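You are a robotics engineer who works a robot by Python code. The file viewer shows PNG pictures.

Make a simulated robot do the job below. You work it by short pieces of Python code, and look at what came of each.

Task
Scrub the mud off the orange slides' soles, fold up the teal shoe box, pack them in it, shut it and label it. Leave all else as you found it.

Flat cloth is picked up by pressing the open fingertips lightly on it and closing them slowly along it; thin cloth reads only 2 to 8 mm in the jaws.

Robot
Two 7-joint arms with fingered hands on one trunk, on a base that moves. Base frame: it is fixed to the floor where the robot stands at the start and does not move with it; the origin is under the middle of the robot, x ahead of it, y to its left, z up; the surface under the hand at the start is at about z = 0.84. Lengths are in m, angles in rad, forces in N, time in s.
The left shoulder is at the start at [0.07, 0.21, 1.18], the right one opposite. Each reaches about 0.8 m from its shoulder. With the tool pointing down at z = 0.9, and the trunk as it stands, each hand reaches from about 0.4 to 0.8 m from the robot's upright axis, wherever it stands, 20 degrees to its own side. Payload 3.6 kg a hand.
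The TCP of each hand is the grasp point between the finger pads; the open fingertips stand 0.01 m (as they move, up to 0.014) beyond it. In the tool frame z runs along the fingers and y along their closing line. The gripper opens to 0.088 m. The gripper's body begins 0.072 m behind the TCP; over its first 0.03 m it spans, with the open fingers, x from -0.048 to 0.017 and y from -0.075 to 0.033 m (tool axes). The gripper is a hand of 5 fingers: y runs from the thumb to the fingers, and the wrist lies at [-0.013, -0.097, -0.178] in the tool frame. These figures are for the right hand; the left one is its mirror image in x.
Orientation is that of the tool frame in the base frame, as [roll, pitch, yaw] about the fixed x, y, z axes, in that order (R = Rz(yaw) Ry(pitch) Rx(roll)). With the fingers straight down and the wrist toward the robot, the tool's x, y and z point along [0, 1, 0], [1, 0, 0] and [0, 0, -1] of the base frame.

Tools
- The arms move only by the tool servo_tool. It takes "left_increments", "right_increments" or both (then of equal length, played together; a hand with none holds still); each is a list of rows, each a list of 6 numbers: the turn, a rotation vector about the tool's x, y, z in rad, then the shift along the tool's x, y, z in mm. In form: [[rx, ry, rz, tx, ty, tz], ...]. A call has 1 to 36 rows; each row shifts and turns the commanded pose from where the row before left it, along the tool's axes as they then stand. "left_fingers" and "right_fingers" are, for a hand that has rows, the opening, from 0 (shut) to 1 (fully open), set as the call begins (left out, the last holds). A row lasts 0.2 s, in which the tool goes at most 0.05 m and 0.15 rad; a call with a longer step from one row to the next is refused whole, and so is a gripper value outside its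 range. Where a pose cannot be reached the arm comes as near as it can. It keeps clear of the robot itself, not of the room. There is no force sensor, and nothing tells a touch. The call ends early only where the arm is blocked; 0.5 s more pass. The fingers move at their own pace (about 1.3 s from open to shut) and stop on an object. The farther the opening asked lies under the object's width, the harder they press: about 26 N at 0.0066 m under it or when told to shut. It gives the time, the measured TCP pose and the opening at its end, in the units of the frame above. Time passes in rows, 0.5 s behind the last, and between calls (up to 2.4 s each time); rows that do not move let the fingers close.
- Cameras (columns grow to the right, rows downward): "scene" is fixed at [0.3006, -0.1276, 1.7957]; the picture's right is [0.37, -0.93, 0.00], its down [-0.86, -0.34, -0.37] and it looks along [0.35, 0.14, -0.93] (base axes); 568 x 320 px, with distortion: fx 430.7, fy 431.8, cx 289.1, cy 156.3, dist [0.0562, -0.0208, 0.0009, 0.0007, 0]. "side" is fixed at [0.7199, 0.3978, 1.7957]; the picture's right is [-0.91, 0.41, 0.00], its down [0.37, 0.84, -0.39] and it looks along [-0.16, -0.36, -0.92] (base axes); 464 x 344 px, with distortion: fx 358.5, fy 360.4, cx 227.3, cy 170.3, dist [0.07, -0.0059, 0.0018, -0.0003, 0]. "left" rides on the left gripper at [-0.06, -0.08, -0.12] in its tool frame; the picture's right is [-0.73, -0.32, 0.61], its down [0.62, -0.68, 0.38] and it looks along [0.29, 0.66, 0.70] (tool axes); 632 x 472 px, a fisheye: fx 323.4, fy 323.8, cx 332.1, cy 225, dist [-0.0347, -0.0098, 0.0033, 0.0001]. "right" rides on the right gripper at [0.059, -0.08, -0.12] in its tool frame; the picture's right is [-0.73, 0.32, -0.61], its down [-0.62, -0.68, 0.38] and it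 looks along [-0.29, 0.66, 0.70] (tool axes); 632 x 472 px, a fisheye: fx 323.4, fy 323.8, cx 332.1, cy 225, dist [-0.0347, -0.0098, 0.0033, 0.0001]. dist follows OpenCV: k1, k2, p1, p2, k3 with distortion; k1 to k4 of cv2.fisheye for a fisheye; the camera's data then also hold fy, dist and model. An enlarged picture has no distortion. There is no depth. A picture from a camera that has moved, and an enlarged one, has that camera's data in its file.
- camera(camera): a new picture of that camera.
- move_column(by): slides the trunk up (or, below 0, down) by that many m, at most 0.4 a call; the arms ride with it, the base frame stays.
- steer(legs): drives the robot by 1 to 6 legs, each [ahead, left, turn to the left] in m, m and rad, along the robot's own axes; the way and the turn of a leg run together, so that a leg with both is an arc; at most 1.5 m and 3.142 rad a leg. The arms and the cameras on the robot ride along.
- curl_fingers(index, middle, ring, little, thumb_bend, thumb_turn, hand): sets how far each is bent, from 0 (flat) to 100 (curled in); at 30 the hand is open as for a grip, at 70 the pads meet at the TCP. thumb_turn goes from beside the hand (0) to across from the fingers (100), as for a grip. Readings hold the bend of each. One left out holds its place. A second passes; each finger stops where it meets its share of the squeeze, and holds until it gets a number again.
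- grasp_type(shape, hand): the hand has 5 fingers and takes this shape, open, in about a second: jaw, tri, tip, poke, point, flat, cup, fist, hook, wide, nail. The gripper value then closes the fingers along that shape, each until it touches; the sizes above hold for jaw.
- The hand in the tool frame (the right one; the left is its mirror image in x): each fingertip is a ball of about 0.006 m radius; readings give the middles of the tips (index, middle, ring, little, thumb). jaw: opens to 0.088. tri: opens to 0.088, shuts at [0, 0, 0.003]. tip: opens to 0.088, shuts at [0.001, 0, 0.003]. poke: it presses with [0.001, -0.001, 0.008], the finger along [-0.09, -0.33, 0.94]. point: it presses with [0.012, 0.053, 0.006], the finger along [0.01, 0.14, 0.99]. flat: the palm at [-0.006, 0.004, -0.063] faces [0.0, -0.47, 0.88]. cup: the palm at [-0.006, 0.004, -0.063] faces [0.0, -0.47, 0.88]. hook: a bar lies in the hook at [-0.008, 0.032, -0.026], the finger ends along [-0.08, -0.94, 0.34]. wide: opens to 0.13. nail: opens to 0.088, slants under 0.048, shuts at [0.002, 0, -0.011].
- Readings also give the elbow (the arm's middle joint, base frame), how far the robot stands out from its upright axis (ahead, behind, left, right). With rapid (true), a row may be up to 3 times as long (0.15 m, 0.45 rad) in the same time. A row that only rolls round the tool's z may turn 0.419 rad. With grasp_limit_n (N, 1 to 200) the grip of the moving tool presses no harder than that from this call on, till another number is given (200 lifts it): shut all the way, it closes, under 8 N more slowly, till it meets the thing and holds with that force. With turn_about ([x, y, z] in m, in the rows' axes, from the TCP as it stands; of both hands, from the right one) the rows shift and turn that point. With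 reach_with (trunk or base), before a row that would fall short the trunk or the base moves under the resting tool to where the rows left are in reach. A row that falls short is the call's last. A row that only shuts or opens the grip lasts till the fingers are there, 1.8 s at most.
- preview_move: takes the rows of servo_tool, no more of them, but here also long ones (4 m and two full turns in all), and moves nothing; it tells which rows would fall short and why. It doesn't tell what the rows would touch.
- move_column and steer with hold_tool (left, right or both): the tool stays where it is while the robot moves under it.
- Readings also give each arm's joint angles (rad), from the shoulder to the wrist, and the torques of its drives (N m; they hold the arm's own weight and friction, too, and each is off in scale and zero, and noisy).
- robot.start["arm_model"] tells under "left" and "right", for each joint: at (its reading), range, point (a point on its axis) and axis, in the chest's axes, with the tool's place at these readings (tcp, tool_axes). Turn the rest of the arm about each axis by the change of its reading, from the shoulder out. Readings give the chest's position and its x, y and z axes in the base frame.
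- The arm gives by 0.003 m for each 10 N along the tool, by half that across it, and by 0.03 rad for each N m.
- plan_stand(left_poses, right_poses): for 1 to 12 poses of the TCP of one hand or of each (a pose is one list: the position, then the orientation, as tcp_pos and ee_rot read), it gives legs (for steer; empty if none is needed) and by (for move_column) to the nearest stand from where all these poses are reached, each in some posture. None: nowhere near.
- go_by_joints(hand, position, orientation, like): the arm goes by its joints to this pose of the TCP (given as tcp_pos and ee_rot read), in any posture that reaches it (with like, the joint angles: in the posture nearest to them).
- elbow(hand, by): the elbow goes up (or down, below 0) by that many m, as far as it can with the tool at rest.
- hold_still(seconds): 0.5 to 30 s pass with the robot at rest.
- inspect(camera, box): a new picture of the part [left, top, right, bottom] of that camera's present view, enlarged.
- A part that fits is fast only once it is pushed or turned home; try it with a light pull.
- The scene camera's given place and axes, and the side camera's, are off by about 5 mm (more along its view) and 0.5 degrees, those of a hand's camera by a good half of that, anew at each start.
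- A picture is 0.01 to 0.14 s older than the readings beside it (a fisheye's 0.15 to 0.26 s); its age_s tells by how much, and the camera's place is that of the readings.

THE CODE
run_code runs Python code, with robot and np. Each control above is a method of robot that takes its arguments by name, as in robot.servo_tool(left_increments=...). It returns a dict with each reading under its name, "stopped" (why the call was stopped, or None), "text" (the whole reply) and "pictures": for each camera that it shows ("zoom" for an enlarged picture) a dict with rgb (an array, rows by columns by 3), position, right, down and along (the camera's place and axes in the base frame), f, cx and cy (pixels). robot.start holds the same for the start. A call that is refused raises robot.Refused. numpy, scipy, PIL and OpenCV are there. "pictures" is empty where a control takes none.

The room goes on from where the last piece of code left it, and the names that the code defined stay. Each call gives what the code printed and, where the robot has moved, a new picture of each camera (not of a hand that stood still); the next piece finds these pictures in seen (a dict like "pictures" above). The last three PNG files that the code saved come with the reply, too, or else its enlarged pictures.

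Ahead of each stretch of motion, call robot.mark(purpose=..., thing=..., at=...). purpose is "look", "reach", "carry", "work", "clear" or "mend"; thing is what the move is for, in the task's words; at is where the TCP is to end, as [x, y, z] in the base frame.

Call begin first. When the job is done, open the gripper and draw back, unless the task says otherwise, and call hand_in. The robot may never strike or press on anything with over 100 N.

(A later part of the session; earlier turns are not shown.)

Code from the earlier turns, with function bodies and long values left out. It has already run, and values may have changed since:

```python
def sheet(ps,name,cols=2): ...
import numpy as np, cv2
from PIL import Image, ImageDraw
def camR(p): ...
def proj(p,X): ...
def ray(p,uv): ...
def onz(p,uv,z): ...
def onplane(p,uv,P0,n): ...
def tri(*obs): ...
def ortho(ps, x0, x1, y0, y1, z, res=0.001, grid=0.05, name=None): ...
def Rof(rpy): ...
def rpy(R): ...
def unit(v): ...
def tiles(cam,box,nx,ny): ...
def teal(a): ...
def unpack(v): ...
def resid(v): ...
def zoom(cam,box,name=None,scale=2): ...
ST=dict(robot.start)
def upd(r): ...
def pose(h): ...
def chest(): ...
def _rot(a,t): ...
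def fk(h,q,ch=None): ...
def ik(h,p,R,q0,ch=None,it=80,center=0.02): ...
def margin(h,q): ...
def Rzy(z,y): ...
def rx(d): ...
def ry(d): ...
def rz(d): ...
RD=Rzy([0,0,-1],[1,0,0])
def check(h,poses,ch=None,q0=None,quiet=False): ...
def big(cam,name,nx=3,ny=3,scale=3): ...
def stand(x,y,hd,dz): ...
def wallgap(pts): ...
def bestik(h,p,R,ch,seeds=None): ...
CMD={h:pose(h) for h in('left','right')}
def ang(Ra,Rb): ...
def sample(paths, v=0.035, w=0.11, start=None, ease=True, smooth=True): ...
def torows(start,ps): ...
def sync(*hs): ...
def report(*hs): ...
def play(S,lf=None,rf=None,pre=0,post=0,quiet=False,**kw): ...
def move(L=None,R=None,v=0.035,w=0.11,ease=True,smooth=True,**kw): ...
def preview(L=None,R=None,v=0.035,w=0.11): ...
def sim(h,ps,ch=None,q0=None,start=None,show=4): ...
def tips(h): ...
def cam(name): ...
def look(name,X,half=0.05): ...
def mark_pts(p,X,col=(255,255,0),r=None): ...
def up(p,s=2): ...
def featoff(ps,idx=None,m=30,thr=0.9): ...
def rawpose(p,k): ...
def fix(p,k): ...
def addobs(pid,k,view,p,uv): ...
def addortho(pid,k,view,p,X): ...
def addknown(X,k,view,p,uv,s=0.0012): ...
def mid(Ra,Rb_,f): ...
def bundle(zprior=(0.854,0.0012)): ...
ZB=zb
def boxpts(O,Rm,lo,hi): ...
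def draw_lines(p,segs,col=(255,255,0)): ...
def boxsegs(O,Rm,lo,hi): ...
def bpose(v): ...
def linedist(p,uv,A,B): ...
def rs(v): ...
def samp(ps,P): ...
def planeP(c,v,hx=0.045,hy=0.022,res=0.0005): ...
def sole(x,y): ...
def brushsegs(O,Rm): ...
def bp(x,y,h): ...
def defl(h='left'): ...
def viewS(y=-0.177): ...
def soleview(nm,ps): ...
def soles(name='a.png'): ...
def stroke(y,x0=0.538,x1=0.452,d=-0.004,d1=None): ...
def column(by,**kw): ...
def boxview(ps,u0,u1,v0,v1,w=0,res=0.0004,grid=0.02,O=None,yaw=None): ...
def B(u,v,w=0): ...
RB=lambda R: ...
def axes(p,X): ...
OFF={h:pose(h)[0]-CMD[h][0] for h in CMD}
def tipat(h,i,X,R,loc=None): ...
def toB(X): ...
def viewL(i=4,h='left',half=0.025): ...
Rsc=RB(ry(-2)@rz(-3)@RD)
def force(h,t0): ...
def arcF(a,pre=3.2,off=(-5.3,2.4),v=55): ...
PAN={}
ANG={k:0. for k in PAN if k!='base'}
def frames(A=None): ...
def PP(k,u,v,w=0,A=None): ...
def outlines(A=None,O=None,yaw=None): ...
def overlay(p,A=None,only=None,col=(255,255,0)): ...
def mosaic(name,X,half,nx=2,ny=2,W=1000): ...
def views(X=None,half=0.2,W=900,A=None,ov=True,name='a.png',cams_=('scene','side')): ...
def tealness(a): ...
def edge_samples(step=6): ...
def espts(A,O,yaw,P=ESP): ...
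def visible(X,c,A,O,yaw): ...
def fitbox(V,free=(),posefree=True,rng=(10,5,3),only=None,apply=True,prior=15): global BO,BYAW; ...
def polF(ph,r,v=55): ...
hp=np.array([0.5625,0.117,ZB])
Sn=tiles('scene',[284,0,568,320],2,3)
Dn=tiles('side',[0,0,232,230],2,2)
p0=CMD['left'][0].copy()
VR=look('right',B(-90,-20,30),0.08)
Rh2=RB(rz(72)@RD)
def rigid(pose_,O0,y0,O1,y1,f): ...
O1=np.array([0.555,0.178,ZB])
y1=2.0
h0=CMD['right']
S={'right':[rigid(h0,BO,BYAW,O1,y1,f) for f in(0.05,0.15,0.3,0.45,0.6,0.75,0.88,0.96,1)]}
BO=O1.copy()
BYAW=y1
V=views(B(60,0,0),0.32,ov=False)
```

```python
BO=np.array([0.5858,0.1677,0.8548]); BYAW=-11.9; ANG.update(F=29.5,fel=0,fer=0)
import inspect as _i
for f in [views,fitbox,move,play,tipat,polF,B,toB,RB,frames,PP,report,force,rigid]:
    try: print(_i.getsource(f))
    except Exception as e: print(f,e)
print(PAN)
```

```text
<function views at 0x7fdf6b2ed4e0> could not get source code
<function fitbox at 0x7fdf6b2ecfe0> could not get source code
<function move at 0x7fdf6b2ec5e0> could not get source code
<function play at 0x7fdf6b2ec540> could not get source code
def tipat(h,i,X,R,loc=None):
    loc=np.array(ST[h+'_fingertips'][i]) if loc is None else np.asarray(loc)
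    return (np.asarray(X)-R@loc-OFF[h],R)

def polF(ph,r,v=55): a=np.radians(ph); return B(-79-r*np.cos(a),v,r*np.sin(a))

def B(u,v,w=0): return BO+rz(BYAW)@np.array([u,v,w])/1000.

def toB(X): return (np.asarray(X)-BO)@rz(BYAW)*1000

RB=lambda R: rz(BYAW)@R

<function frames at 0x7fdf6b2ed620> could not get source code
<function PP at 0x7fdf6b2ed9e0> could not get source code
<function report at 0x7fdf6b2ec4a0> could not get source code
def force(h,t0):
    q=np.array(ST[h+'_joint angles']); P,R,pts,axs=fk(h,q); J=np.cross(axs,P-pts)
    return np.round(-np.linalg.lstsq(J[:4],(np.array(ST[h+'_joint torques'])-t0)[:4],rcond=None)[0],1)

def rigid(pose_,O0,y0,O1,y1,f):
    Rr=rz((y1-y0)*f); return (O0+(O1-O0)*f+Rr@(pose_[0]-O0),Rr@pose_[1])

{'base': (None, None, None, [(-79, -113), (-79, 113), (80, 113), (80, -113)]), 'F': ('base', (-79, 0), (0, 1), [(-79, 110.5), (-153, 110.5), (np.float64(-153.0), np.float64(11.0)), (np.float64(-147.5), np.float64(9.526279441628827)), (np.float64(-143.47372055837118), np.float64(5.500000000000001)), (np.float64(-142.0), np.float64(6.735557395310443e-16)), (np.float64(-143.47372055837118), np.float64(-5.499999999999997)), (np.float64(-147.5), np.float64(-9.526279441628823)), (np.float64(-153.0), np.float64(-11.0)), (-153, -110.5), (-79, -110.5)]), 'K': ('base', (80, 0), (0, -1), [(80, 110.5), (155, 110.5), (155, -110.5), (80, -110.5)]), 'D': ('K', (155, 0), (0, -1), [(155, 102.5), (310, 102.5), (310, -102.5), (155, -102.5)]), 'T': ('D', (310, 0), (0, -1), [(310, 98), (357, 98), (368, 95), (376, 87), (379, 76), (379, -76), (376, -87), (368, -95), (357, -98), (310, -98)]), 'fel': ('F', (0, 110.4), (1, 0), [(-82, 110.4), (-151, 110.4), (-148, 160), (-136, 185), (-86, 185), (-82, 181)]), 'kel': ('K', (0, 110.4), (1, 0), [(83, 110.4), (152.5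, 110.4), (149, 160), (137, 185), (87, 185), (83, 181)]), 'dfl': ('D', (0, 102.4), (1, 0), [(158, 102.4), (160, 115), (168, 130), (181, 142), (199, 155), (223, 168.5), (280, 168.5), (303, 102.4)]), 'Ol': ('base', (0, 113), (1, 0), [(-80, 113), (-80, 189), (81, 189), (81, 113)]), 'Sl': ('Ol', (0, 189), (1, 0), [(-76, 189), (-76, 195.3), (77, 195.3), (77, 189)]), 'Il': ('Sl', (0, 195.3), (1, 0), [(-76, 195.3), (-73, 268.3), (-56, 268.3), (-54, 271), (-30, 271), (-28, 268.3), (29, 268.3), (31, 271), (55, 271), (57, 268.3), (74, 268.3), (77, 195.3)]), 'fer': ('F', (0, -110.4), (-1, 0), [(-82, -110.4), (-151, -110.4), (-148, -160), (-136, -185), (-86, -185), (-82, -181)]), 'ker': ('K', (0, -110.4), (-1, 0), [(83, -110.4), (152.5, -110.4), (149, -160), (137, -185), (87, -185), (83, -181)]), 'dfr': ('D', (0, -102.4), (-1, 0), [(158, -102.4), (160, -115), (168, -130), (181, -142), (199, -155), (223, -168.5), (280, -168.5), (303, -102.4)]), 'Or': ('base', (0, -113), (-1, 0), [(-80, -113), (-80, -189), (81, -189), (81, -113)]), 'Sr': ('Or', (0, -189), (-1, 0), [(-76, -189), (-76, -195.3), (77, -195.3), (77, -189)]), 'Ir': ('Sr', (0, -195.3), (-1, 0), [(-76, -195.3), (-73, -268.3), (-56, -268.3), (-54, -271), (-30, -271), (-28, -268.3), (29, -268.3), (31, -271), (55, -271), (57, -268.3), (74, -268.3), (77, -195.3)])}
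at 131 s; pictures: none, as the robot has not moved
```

```python
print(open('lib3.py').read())
V=views(B(60,0,10),0.33,W=900)
fitbox(V,free=['F'],rng=(8,4,2.5))
print(BO,BYAW)
sheet([overlay(p) for p in V],'a.png')
sheet([up(cam('scene'),2),up(cam('side'),2)],'b.png')
report()
```

```text
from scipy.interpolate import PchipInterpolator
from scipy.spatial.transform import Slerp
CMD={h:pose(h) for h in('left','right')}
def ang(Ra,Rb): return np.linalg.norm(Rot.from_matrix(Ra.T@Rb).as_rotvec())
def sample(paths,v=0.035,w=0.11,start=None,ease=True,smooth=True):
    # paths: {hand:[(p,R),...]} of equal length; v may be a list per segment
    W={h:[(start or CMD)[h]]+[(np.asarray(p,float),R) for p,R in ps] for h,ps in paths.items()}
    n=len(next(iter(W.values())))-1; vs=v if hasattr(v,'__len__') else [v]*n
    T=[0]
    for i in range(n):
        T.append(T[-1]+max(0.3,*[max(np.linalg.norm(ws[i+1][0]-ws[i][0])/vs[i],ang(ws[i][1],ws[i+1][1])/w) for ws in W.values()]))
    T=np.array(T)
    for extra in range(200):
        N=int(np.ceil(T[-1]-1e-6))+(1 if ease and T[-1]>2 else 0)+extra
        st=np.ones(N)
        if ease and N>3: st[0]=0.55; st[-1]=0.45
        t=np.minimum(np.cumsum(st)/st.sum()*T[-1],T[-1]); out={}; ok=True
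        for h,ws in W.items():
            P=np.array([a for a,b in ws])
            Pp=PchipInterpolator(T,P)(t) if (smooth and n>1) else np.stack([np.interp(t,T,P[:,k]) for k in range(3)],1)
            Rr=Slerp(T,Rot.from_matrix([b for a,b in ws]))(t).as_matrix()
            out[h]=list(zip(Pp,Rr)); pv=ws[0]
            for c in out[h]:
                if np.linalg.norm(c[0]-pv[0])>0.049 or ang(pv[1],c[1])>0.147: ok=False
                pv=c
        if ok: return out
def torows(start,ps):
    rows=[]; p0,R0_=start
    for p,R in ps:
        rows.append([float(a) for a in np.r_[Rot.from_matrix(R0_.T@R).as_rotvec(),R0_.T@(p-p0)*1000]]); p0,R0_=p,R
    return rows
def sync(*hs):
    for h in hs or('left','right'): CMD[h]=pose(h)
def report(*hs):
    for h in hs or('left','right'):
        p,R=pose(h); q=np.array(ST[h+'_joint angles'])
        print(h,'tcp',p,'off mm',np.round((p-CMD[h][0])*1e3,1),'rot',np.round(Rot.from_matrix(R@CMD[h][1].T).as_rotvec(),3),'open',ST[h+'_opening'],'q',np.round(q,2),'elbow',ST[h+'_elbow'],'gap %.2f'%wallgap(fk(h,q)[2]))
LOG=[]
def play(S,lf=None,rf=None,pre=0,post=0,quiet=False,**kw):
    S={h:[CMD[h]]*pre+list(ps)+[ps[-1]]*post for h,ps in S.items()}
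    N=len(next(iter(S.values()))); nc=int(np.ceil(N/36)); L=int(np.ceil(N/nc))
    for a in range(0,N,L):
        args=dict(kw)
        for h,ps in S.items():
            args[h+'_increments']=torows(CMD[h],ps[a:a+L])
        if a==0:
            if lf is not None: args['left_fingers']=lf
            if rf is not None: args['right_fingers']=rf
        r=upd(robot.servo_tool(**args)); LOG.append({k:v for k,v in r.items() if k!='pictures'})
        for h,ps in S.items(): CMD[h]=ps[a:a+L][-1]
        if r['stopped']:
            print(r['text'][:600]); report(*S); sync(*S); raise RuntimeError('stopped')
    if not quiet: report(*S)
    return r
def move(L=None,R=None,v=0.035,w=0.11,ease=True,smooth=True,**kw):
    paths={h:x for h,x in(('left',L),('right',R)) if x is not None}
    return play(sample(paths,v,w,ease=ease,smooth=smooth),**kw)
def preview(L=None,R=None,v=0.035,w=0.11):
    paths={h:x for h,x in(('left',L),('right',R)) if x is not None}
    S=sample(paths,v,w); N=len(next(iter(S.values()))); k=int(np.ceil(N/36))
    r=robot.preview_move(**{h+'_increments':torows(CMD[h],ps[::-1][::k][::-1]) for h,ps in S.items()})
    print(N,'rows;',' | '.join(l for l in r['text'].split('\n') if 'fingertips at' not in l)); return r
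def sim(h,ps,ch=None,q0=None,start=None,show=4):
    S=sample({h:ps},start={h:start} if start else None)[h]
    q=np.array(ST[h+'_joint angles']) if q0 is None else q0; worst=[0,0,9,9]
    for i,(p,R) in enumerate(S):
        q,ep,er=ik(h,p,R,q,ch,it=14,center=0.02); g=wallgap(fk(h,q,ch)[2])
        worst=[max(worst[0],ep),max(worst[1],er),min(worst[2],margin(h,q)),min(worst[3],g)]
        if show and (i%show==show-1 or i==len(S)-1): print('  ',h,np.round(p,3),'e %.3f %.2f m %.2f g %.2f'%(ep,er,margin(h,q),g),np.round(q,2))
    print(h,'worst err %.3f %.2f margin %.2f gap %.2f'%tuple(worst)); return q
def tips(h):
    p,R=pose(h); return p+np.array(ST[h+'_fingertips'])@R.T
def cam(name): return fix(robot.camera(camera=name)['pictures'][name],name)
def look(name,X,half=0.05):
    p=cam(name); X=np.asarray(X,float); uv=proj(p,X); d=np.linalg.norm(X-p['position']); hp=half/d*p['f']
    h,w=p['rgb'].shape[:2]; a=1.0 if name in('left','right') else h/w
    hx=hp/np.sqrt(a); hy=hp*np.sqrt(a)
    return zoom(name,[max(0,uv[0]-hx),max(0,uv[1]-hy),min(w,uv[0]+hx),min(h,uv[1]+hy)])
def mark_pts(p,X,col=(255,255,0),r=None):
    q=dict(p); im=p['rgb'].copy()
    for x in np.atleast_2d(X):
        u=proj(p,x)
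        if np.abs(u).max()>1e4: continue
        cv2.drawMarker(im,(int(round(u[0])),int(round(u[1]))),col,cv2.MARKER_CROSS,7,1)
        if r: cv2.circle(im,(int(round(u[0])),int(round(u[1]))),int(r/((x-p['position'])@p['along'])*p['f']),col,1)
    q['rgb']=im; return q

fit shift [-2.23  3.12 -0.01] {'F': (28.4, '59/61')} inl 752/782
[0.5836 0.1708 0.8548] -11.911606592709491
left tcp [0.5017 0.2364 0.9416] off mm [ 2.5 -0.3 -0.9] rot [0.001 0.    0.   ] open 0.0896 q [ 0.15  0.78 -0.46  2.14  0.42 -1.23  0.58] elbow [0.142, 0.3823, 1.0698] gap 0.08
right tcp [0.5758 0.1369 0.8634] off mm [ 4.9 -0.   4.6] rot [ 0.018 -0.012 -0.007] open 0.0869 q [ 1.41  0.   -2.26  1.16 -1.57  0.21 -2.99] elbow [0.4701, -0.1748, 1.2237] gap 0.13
at 131 s; pictures: a.png
```

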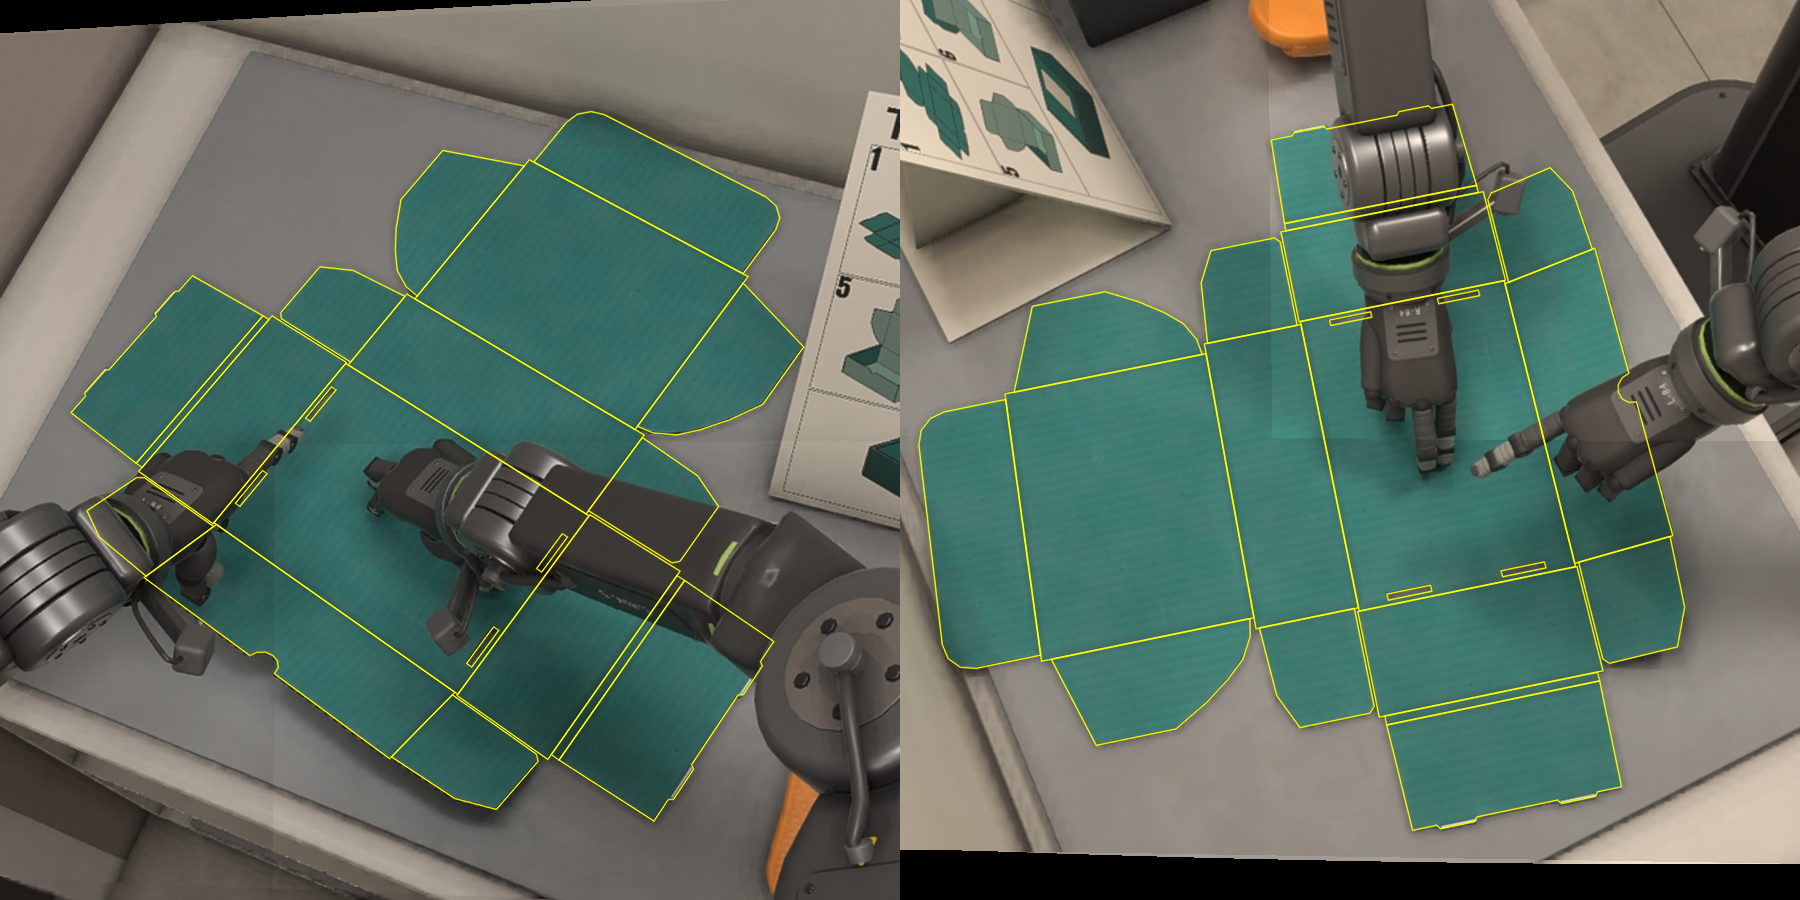

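```python
sheet([up(cam('scene'),2),up(cam('side'),2)],'a.png')
p=mosaic('scene',np.array([0.80,-0.27,0.98]),0.26,nx=3,ny=3,W=1400)
Image.fromarray(p['rgb']).save('b.png')
sheet([up(cam('left'),1.5),up(cam('right'),1.5)],'c.png')
print(robot.start['text'][:3000])
```

```text
clock: 0.0
left_tcp_pos: [0.4562, 0.3396, 1.0198]
left_ee_rot: [3.141, 0.002, 1.57]
left_opening: 0.0874
left_shape: jaw
left_bend: [30.0, 30.0, 30.0, 30.0, 30.0, 97.0]
left_fingertips: [[-0.005, 0.0489, 0.0018], [0.0091, 0.0502, 0.0035], [0.023, 0.0497, 0.0008], [0.0361, 0.0481, -0.0152], [0.0001, -0.0508, 0.001]]
left_joint angles: [0.412, 1.391, -0.255, 2.213, 1.121, -1.3, 0.707]
left_joint torques: [5.3, 7.6, 5.23, 0.39, -0.34, 0.44, -0.05]
left_elbow: [0.123, 0.5117, 1.135]
right_tcp_pos: [0.5894, -0.0281, 1.0764]
right_ee_rot: [-3.139, 0.002, 1.571]
right_opening: 0.0877
right_shape: jaw
right_bend: [30.0, 30.0, 30.0, 30.0, 30.0, 97.0]
right_fingertips: [[0.0047, 0.0487, 0.0019], [-0.0087, 0.0511, 0.0029], [-0.0224, 0.05, 0.0], [-0.0355, 0.0477, -0.0154], [0.0005, -0.0502, 0.0012]]
right_joint angles: [1.744, 0.403, -1.56, 1.602, -2.018, 1.412, -1.909]
right_joint torques: [16.46, 0.04, 6.01, -1.21, -0.51, -0.32, -0.03]
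right_elbow: [0.3588, -0.3048, 1.2326]
trunk travel left (down, up): [-0.716, 0.224]
robot x, y, heading: [0.0, -0.0018, 0.004]
stands out: [0.654, 0.267, 0.584, 0.363]
chest position: [0.0025, 0.002, 1.1783]
chest axes: [[1.0, 0.0, -0.0027], [0.0, 1.0, -0.0012], [0.0027, 0.0012, 1.0]]
at 131 s; pictures: b.png, c.png
```

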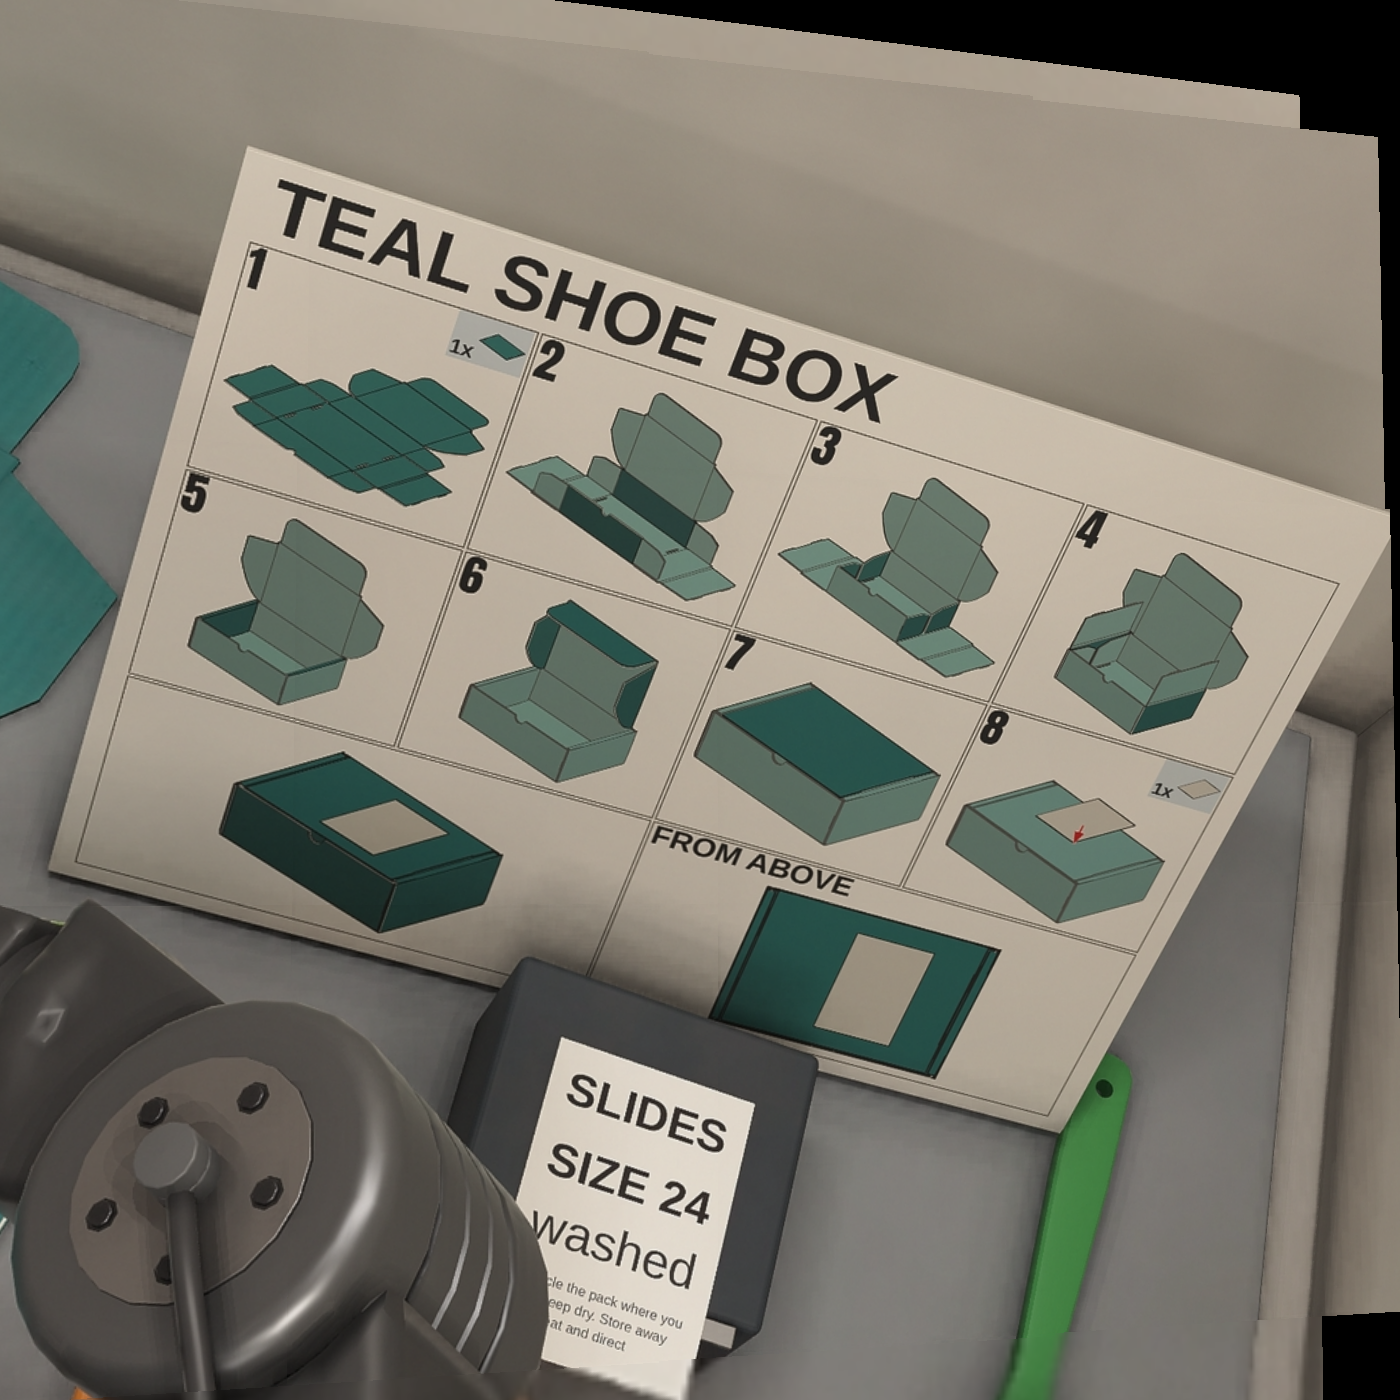

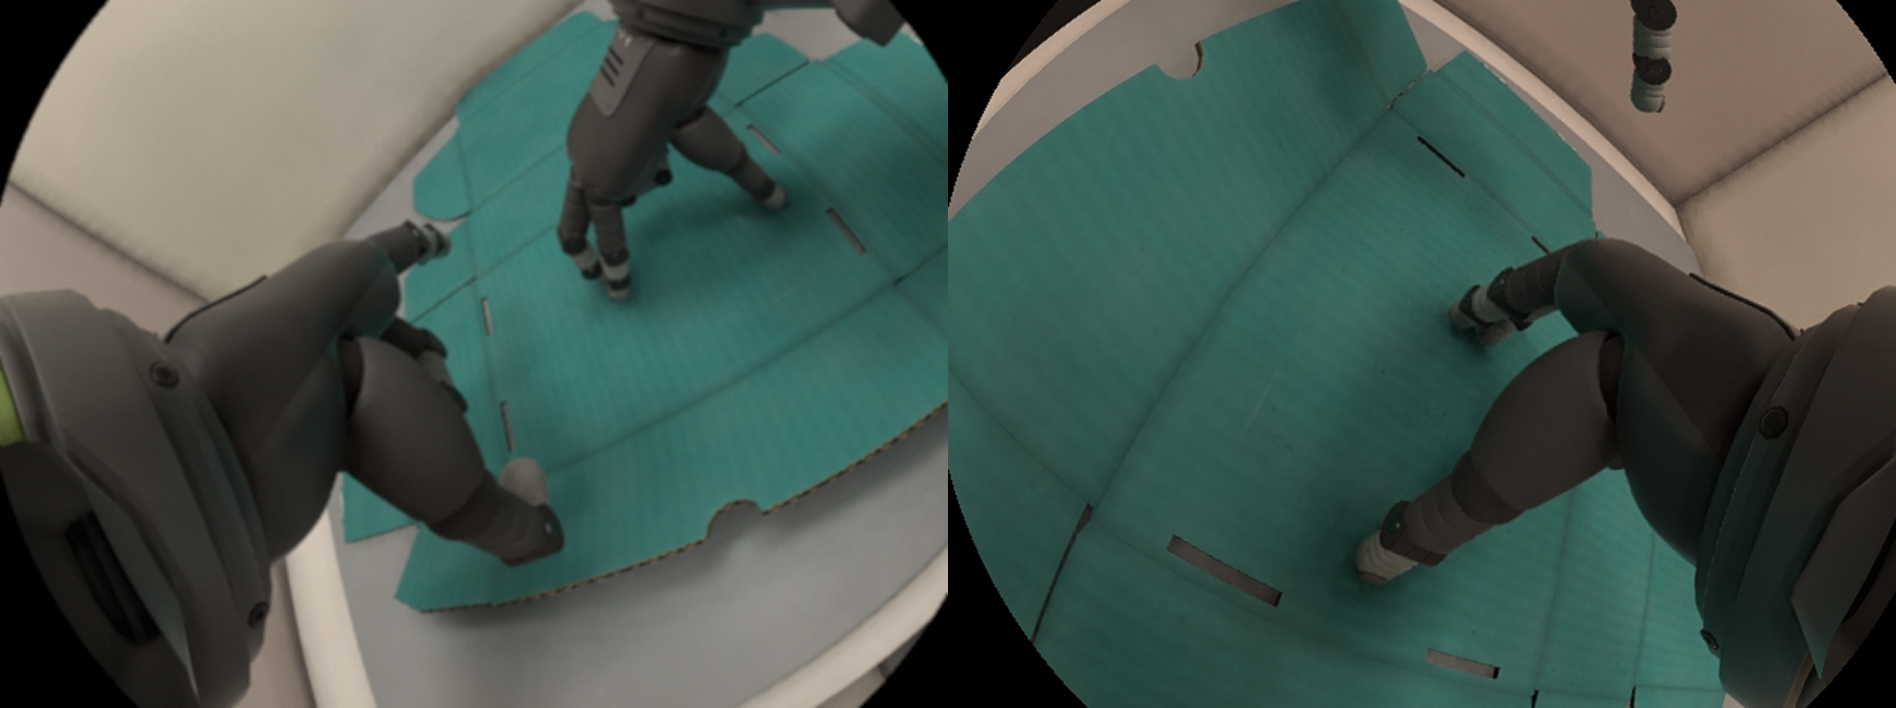

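```python
def profile(p,h,x=0.0,y0=-0.13,y1=0.11,z0=-0.16,z1=0.03,res=0.0003,P=None):
    P0,R0=pose(h) if P is None else P
    ys=np.arange(y0,y1,res); zs=np.arange(z0,z1,res); Y,Z=np.meshgrid(ys,zs)
    X=np.stack([np.full_like(Y,x),Y,Z],-1)@R0.T+P0
    uv=proj(p,X).astype(np.float32); im=cv2.remap(p['rgb'],uv[...,0],uv[...,1],cv2.INTER_CUBIC)
    im=(255*(im/255.)**0.65).astype(np.uint8)
    for gy in np.arange(np.ceil(y0/.02)*.02,y1,.02):
        for gz in np.arange(np.ceil(z0/.02)*.02,z1,.02):
            cv2.drawMarker(im,(int((gy-y0)/res),int((gz-z0)/res)),(255,255,0),cv2.MARKER_CROSS,6,1)
        cv2.putText(im,'%d'%round(gy*1000),(int((gy-y0)/res)-10,12),0,0.4,(255,255,0),1)
    for gz in np.arange(np.ceil(z0/.02)*.02,z1,.02): cv2.putText(im,'%d'%round(gz*1000),(0,int((gz-z0)/res)+4),0,0.4,(255,255,0),1)
    for t in ST[h+'_fingertips']: cv2.circle(im,(int((t[1]-y0)/res),int((t[2]-z0)/res)),int(0.006/res),(255,0,0),1)
    return dict(rgb=im)
pl=cam('left'); pr=cam('right')
zl=look('left',pose('right')[0]+[0,-0.02,0.05],0.13)
sl=look('scene',pose('left')[0]+[-0.02,0,0.04],0.15)
sheet([profile(pl,'left'),profile(sl,'left'),profile(pr,'right'),profile(zl,'right')],'a.png',cols=2)
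print(np.round(toB(tips('right')),1)); print(np.round(toB(tips('left')),1)); print(ST['left_bend'],ST['right_bend'],ST['left_fingertips'],ST['right_fingertips'])
```

```text
[[ -4.1  14.7   7.8]
 [ 10.3  16.8   6.7]
 [ 19.6 -43.1  54. ]
 [ 29.1 -44.9  60.7]
 [ -5.2 -84.9   6.3]]
[[ -15.4   54.3  107.5]
 [ -99.8   53.2  125.7]
 [-105.7   66.5  132.8]
 [-108.5   76.3  138.8]
 [-118.7   40.7   96.9]]
[3.0, 93.0, 95.0, 96.0, 40.0, 100.0] [30.0, 29.0, 95.0, 96.0, 31.0, 97.0] [[-0.0085, 0.0788, -0.018], [0.0071, -0.0035, -0.039], [0.0214, -0.0064, -0.0462], [0.0316, -0.007, -0.0522], [-0.0015, -0.0255, -0.011]] [[0.0074, 0.049, 0.0018], [-0.0068, 0.0522, 0.003], [-0.0211, -0.0058, -0.0454], [-0.0307, -0.0067, -0.0521], [0.0007, -0.0504, 0.0013]]
at 131 s; pictures: a.png
```

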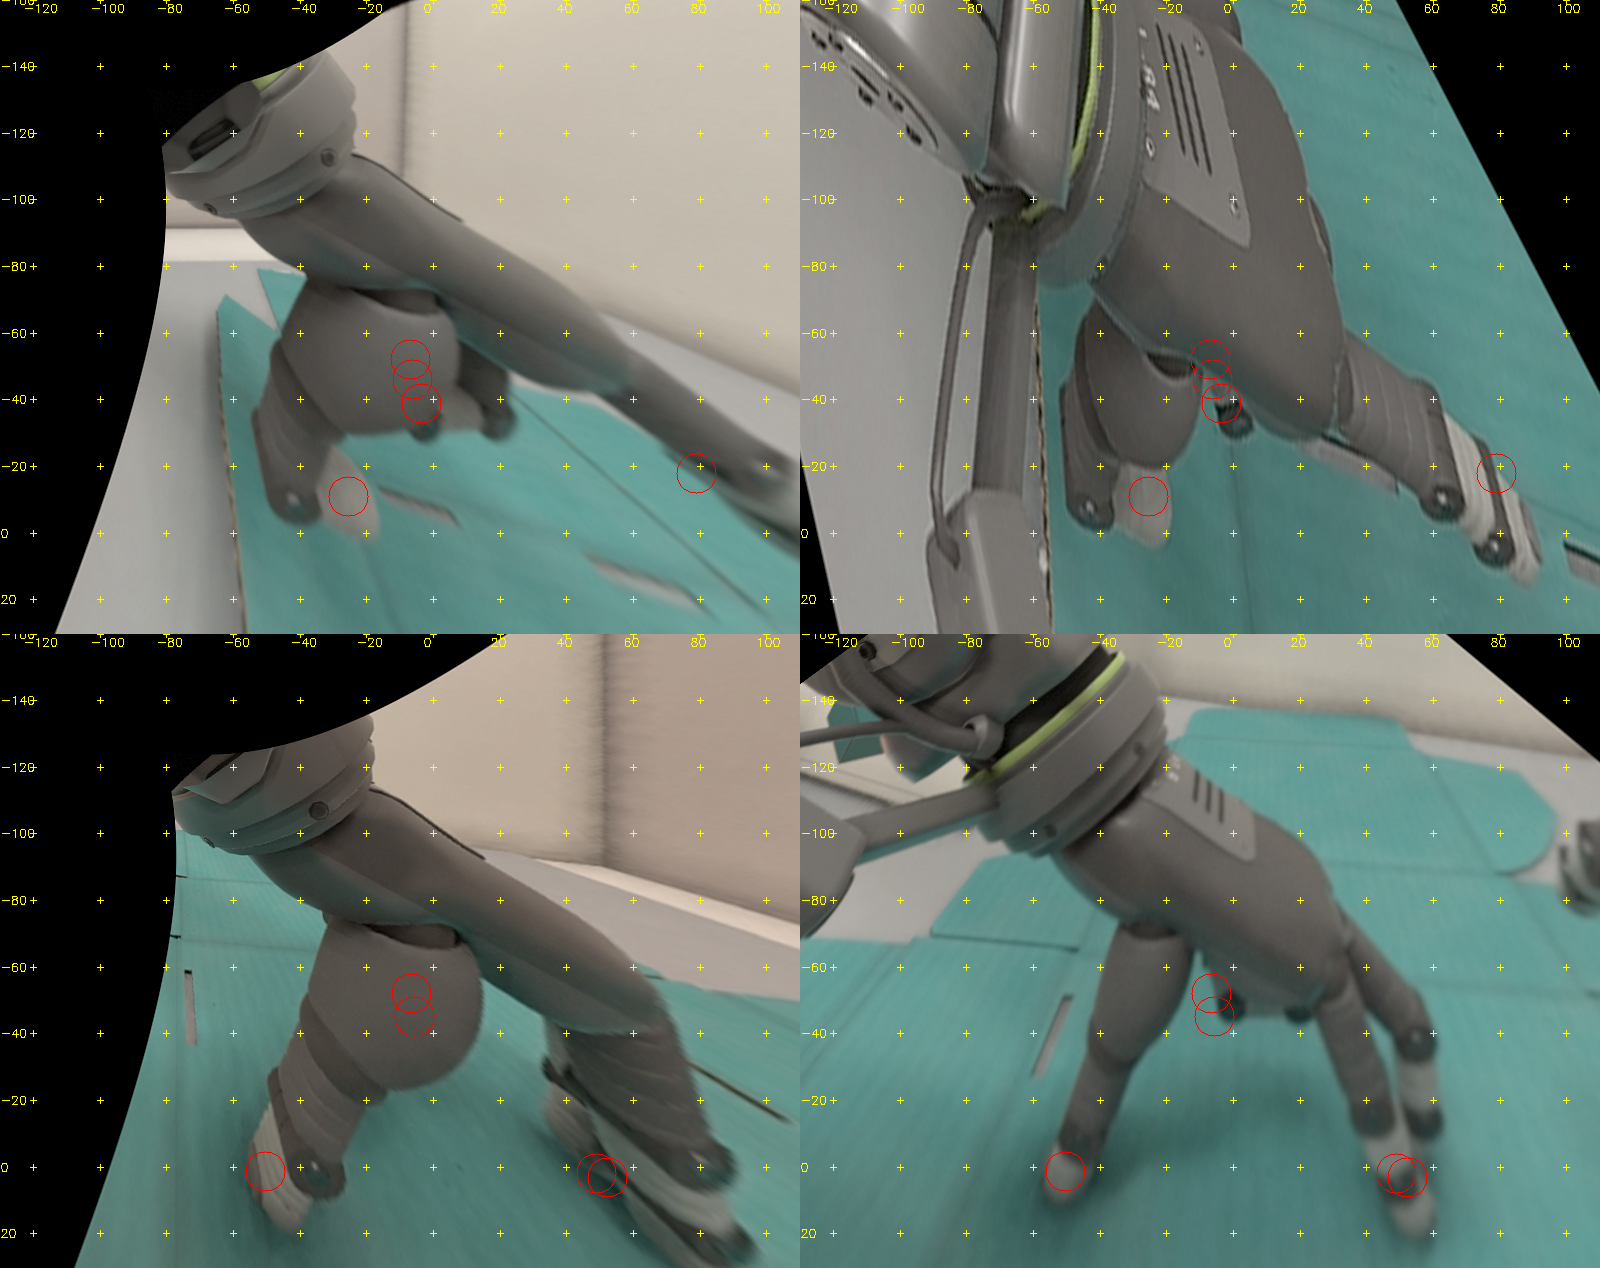

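```python
THL=np.array([-0.0015,-0.0255,-0.011])
def faceF(ph,r,v=65,off=7.8):
    a=np.radians(ph); return B(-79-r*np.cos(a)-off*np.sin(a),v,r*np.sin(a)-off*np.cos(a))
Rf=rz(-6)@RD
rr=lambda ph:np.interp(ph,[28,45,70],[67,66,58])
app=[tipat('left',4,B(-158,60,62),Rf,THL),tipat('left',4,B(-159,65,27),Rf,THL),tipat('left',4,B(-150,65,22),Rf,THL)]
arc=[tipat('left',4,faceF(ph,rr(ph)),Rf,THL) for ph in np.arange(28,123,9.4)]
print(OFF)
sim('left',app+arc,show=3); preview(L=app+arc)
```

```text
{'left': array([0.0008, 0.0002, 0.0003]), 'right': array([ 0.0005, -0.0005,  0.0005])}
   left [0.466 0.265 0.88 ] e 0.000 0.00 m 0.48 g 0.10 [ 0.02  0.91 -0.49  2.03  0.49 -0.93  0.5 ]
   left [0.529 0.253 0.9  ] e 0.000 0.00 m 0.38 g 0.08 [ 0.27  0.8  -0.59  1.89  0.55 -1.03  0.44]
   left [0.568 0.244 0.897] e 0.000 0.00 m 0.38 g 0.09 [ 0.41  0.72 -0.66  1.74  0.56 -1.03  0.41]
left worst err 0.000 0.00 margin 0.27 gap 0.07
8 rows; every row is in reach
at 131 s; pictures: scene, side
```

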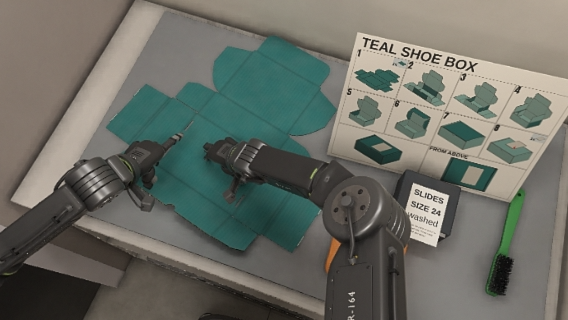

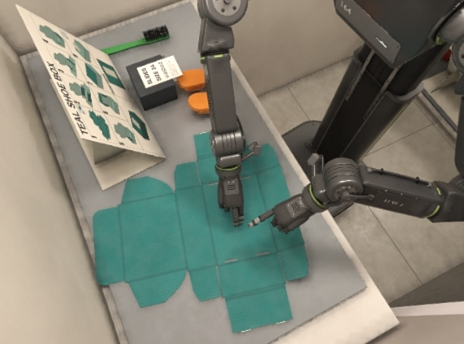

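```python
robot.mark(purpose='reach',thing='front wall of the teal shoe box',at=[float(a) for a in app[-1][0]])
move(L=app,v=[0.03,0.018,0.01],post=1)
print(np.round(toB(tips('left')),1))
pl=look('left',tips('left')[4],0.06)
sheet([mark_pts(overlay(pl,only=['F','fel']),tips('left')[4],r=0.006),mark_pts(overlay(look('side',tips('left')[4],0.08),only=['F','fel']),tips('left')[4],r=0.006)],'a.png')
```

```text
left tcp [0.4758 0.2637 0.8653] off mm [ 0.9 -0.3 -0.2] rot [ 0.003 -0.005  0.003] open 0.0896 q [ 0.01  0.83 -0.47  1.97  0.46 -0.93  0.44] elbow [0.1097, 0.3911, 1.0754] gap 0.11
[[ -45.4   68.5   28.8]
 [-129.    75.2   49.5]
 [-133.4   89.1   56.7]
 [-135.1   99.1   62.8]
 [-149.9   64.4   21.4]]
at 134 s; pictures: scene, right, left, side, a.png
```

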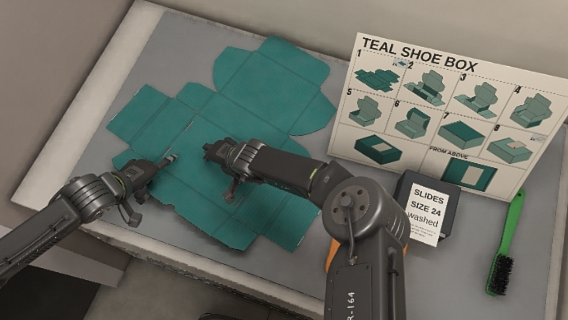

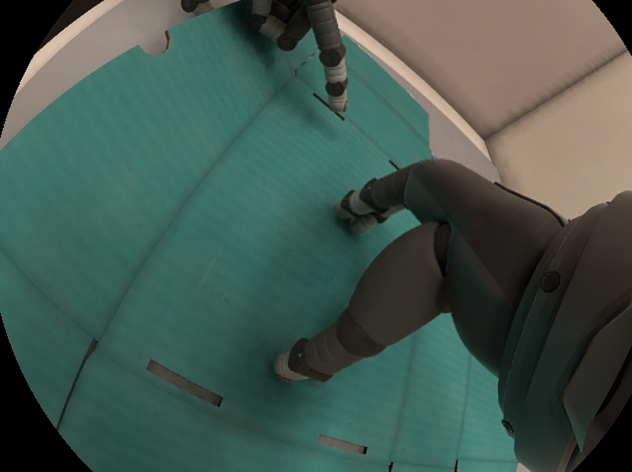

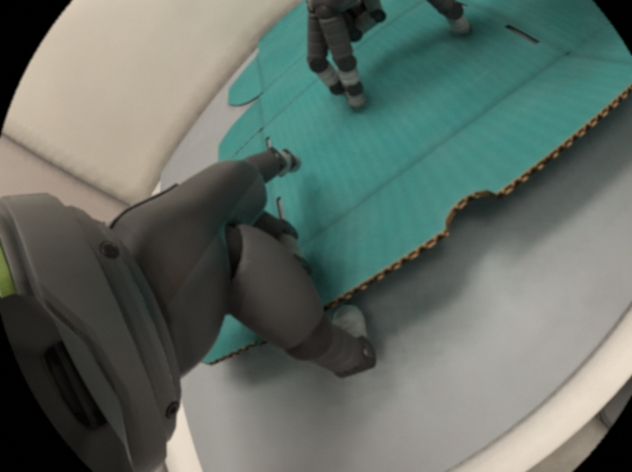

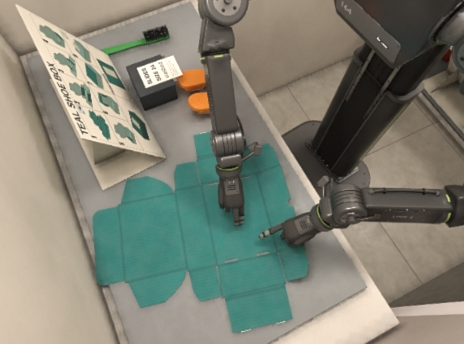

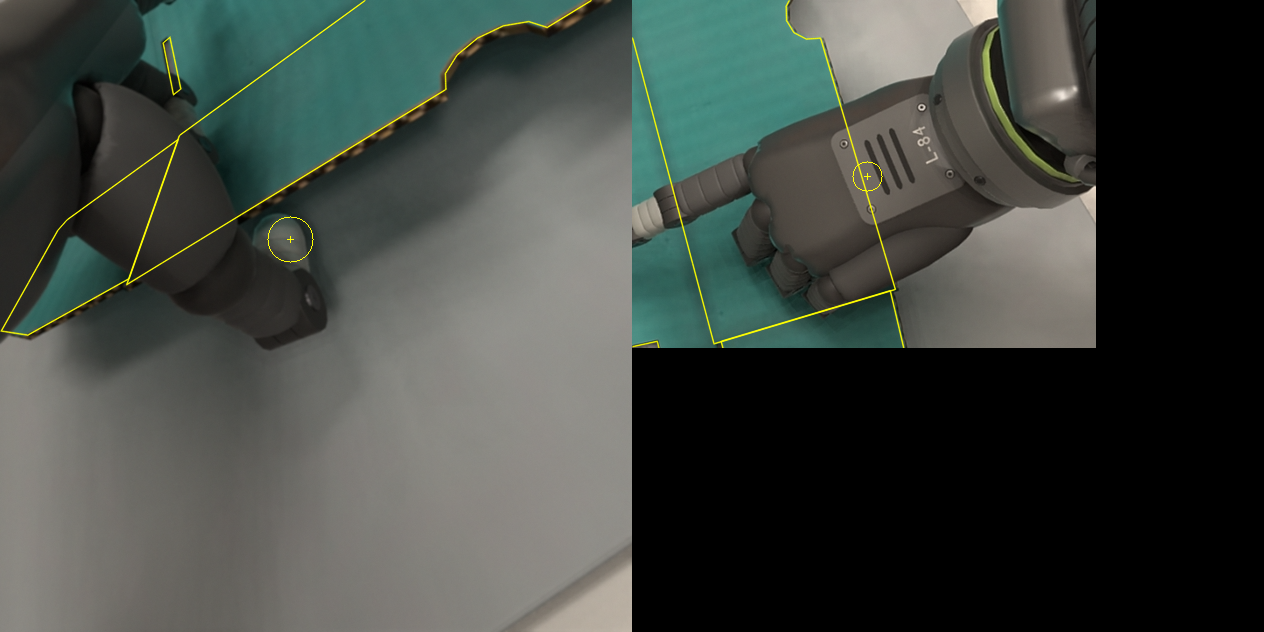

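```python
robot.mark(purpose='work',thing='front wall of the teal shoe box',at=[float(a) for a in arc[-1][0]])
t0=np.array(ST['left_joint torques'])
move(L=arc,v=0.012,post=1)
print(np.round(toB(tips('left')),1),ST['left_bend'])
ANG['F']=122
V=views(B(-40,0,30),0.24,W=900); fitbox(V,free=['F','fel','fer'],rng=(6,4,2.5)); sheet([overlay(p) for p in V],'a.png')
```

```text
left tcp [0.5681 0.2436 0.8974] off mm [ 0.1 -0.8  0.6] rot [ 0.004 -0.001  0.001] open 0.0919 q [ 0.35  0.65 -0.56  1.75  0.52 -1.08  0.34] elbow [0.1967, 0.3599, 1.0597] gap 0.11
[[ 49.1  67.7  60.6]
 [-34.4  74.6  81.6]
 [-38.8  88.4  88.9]
 [-40.4  98.5  94.9]
 [-57.8  64.5  54.1]] [3.0, 93.0, 95.0, 96.0, 38.0, 100.0]
fit shift [-0.21  0.04 -0.01] {'F': (119.4, '55/55'), 'fel': (-1.9, '24/32'), 'fer': (-2.4, '30/51')} inl 423/474
at 137 s; pictures: scene, right, left, side, a.png
```

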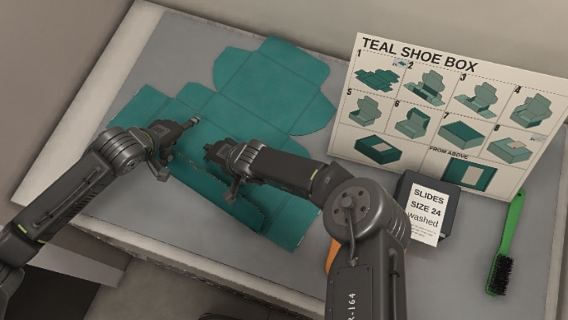

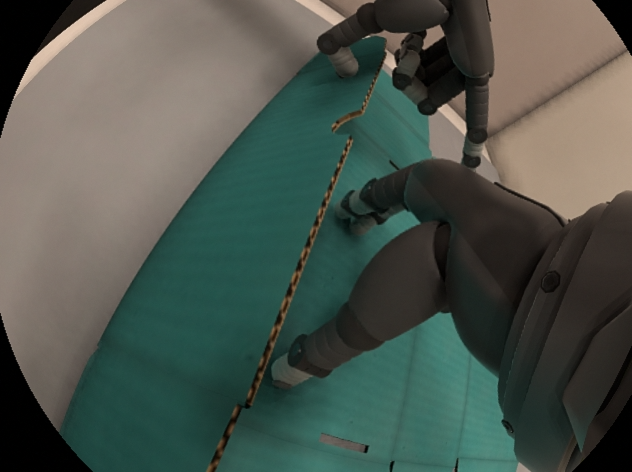

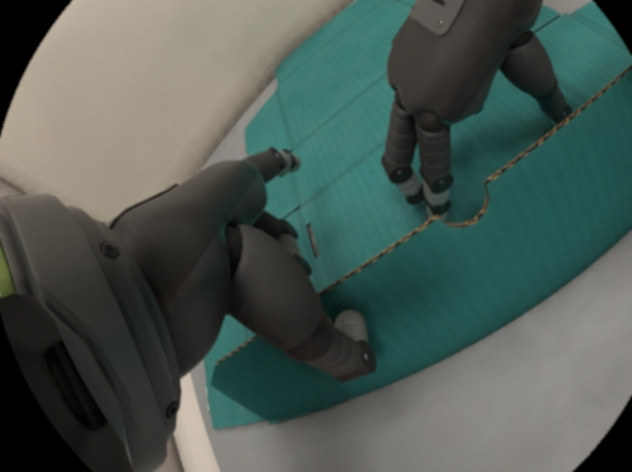

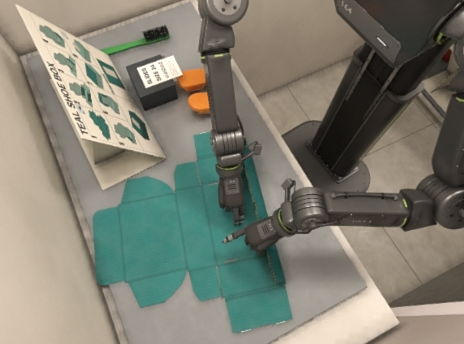

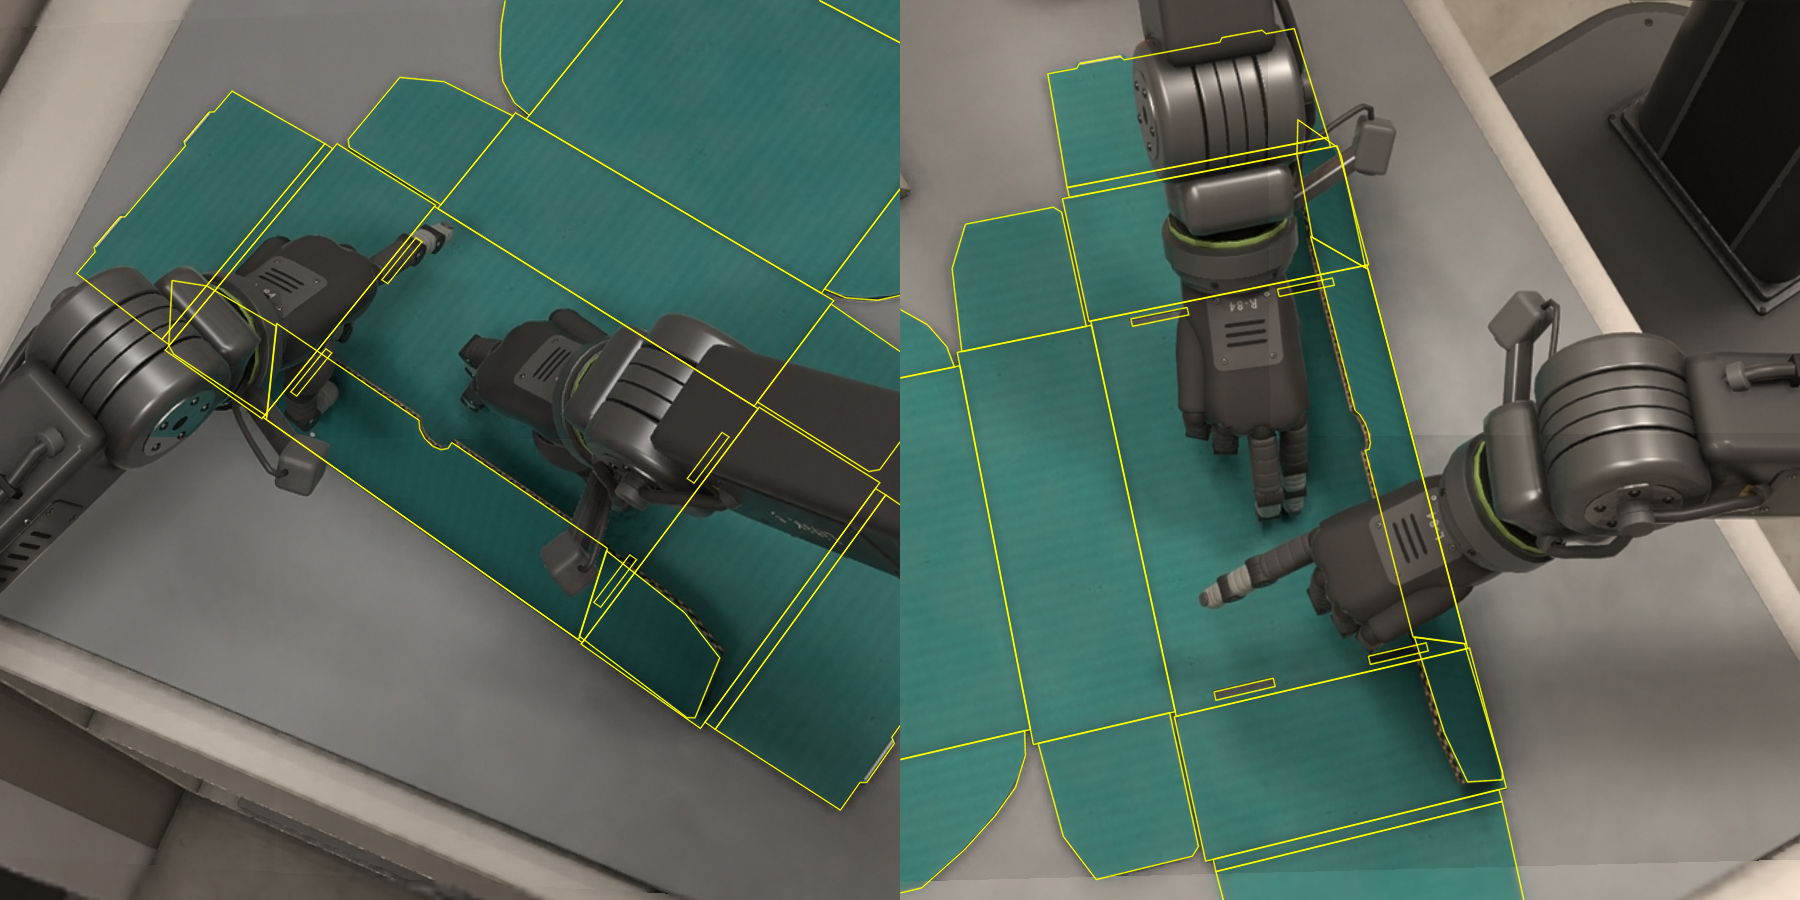

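```python
THL=np.array(ST['left_fingertips'][4])
back=[tipat('left',4,faceF(ph,58),Rf,THL) for ph in (108,96,84,73)]
robot.mark(purpose='work',thing='front wall of the teal shoe box',at=[float(a) for a in back[-1][0]])
move(L=back,v=0.016,post=1)
print(np.round(toB(tips('left')),1),ST['left_bend'])
ANG.update(F=82,fel=0,fer=0)
V=views(B(-40,0,30),0.24,W=900); fitbox(V,free=['F','fel','fer'],rng=(12,6,2.5),posefree=False); sheet([overlay(p) for p in V],'a.png')
```

```text
left tcp [0.5233 0.2521 0.8964] off mm [ 0.7 -1.2  0.2] rot [ 0.002 -0.003  0.003] open 0.0904 q [ 0.2   0.75 -0.51  1.91  0.52 -1.06  0.39] elbow [0.1557, 0.3782, 1.069] gap 0.09
[[   3.7   66.9   59.8]
 [ -79.9   73.7   80.6]
 [ -84.3   87.6   87.8]
 [ -86.    97.6   93.8]
 [-100.9   64.5   52.1]] [3.0, 93.0, 95.0, 96.0, 39.0, 100.0]
fit shift [ 0. -0.  0.] {'F': (76.2, '29/29'), 'fel': (0.3, '30/30'), 'fer': (0.7, '21/23')} inl 409/434
at 138 s; pictures: scene, left, side, a.png
```

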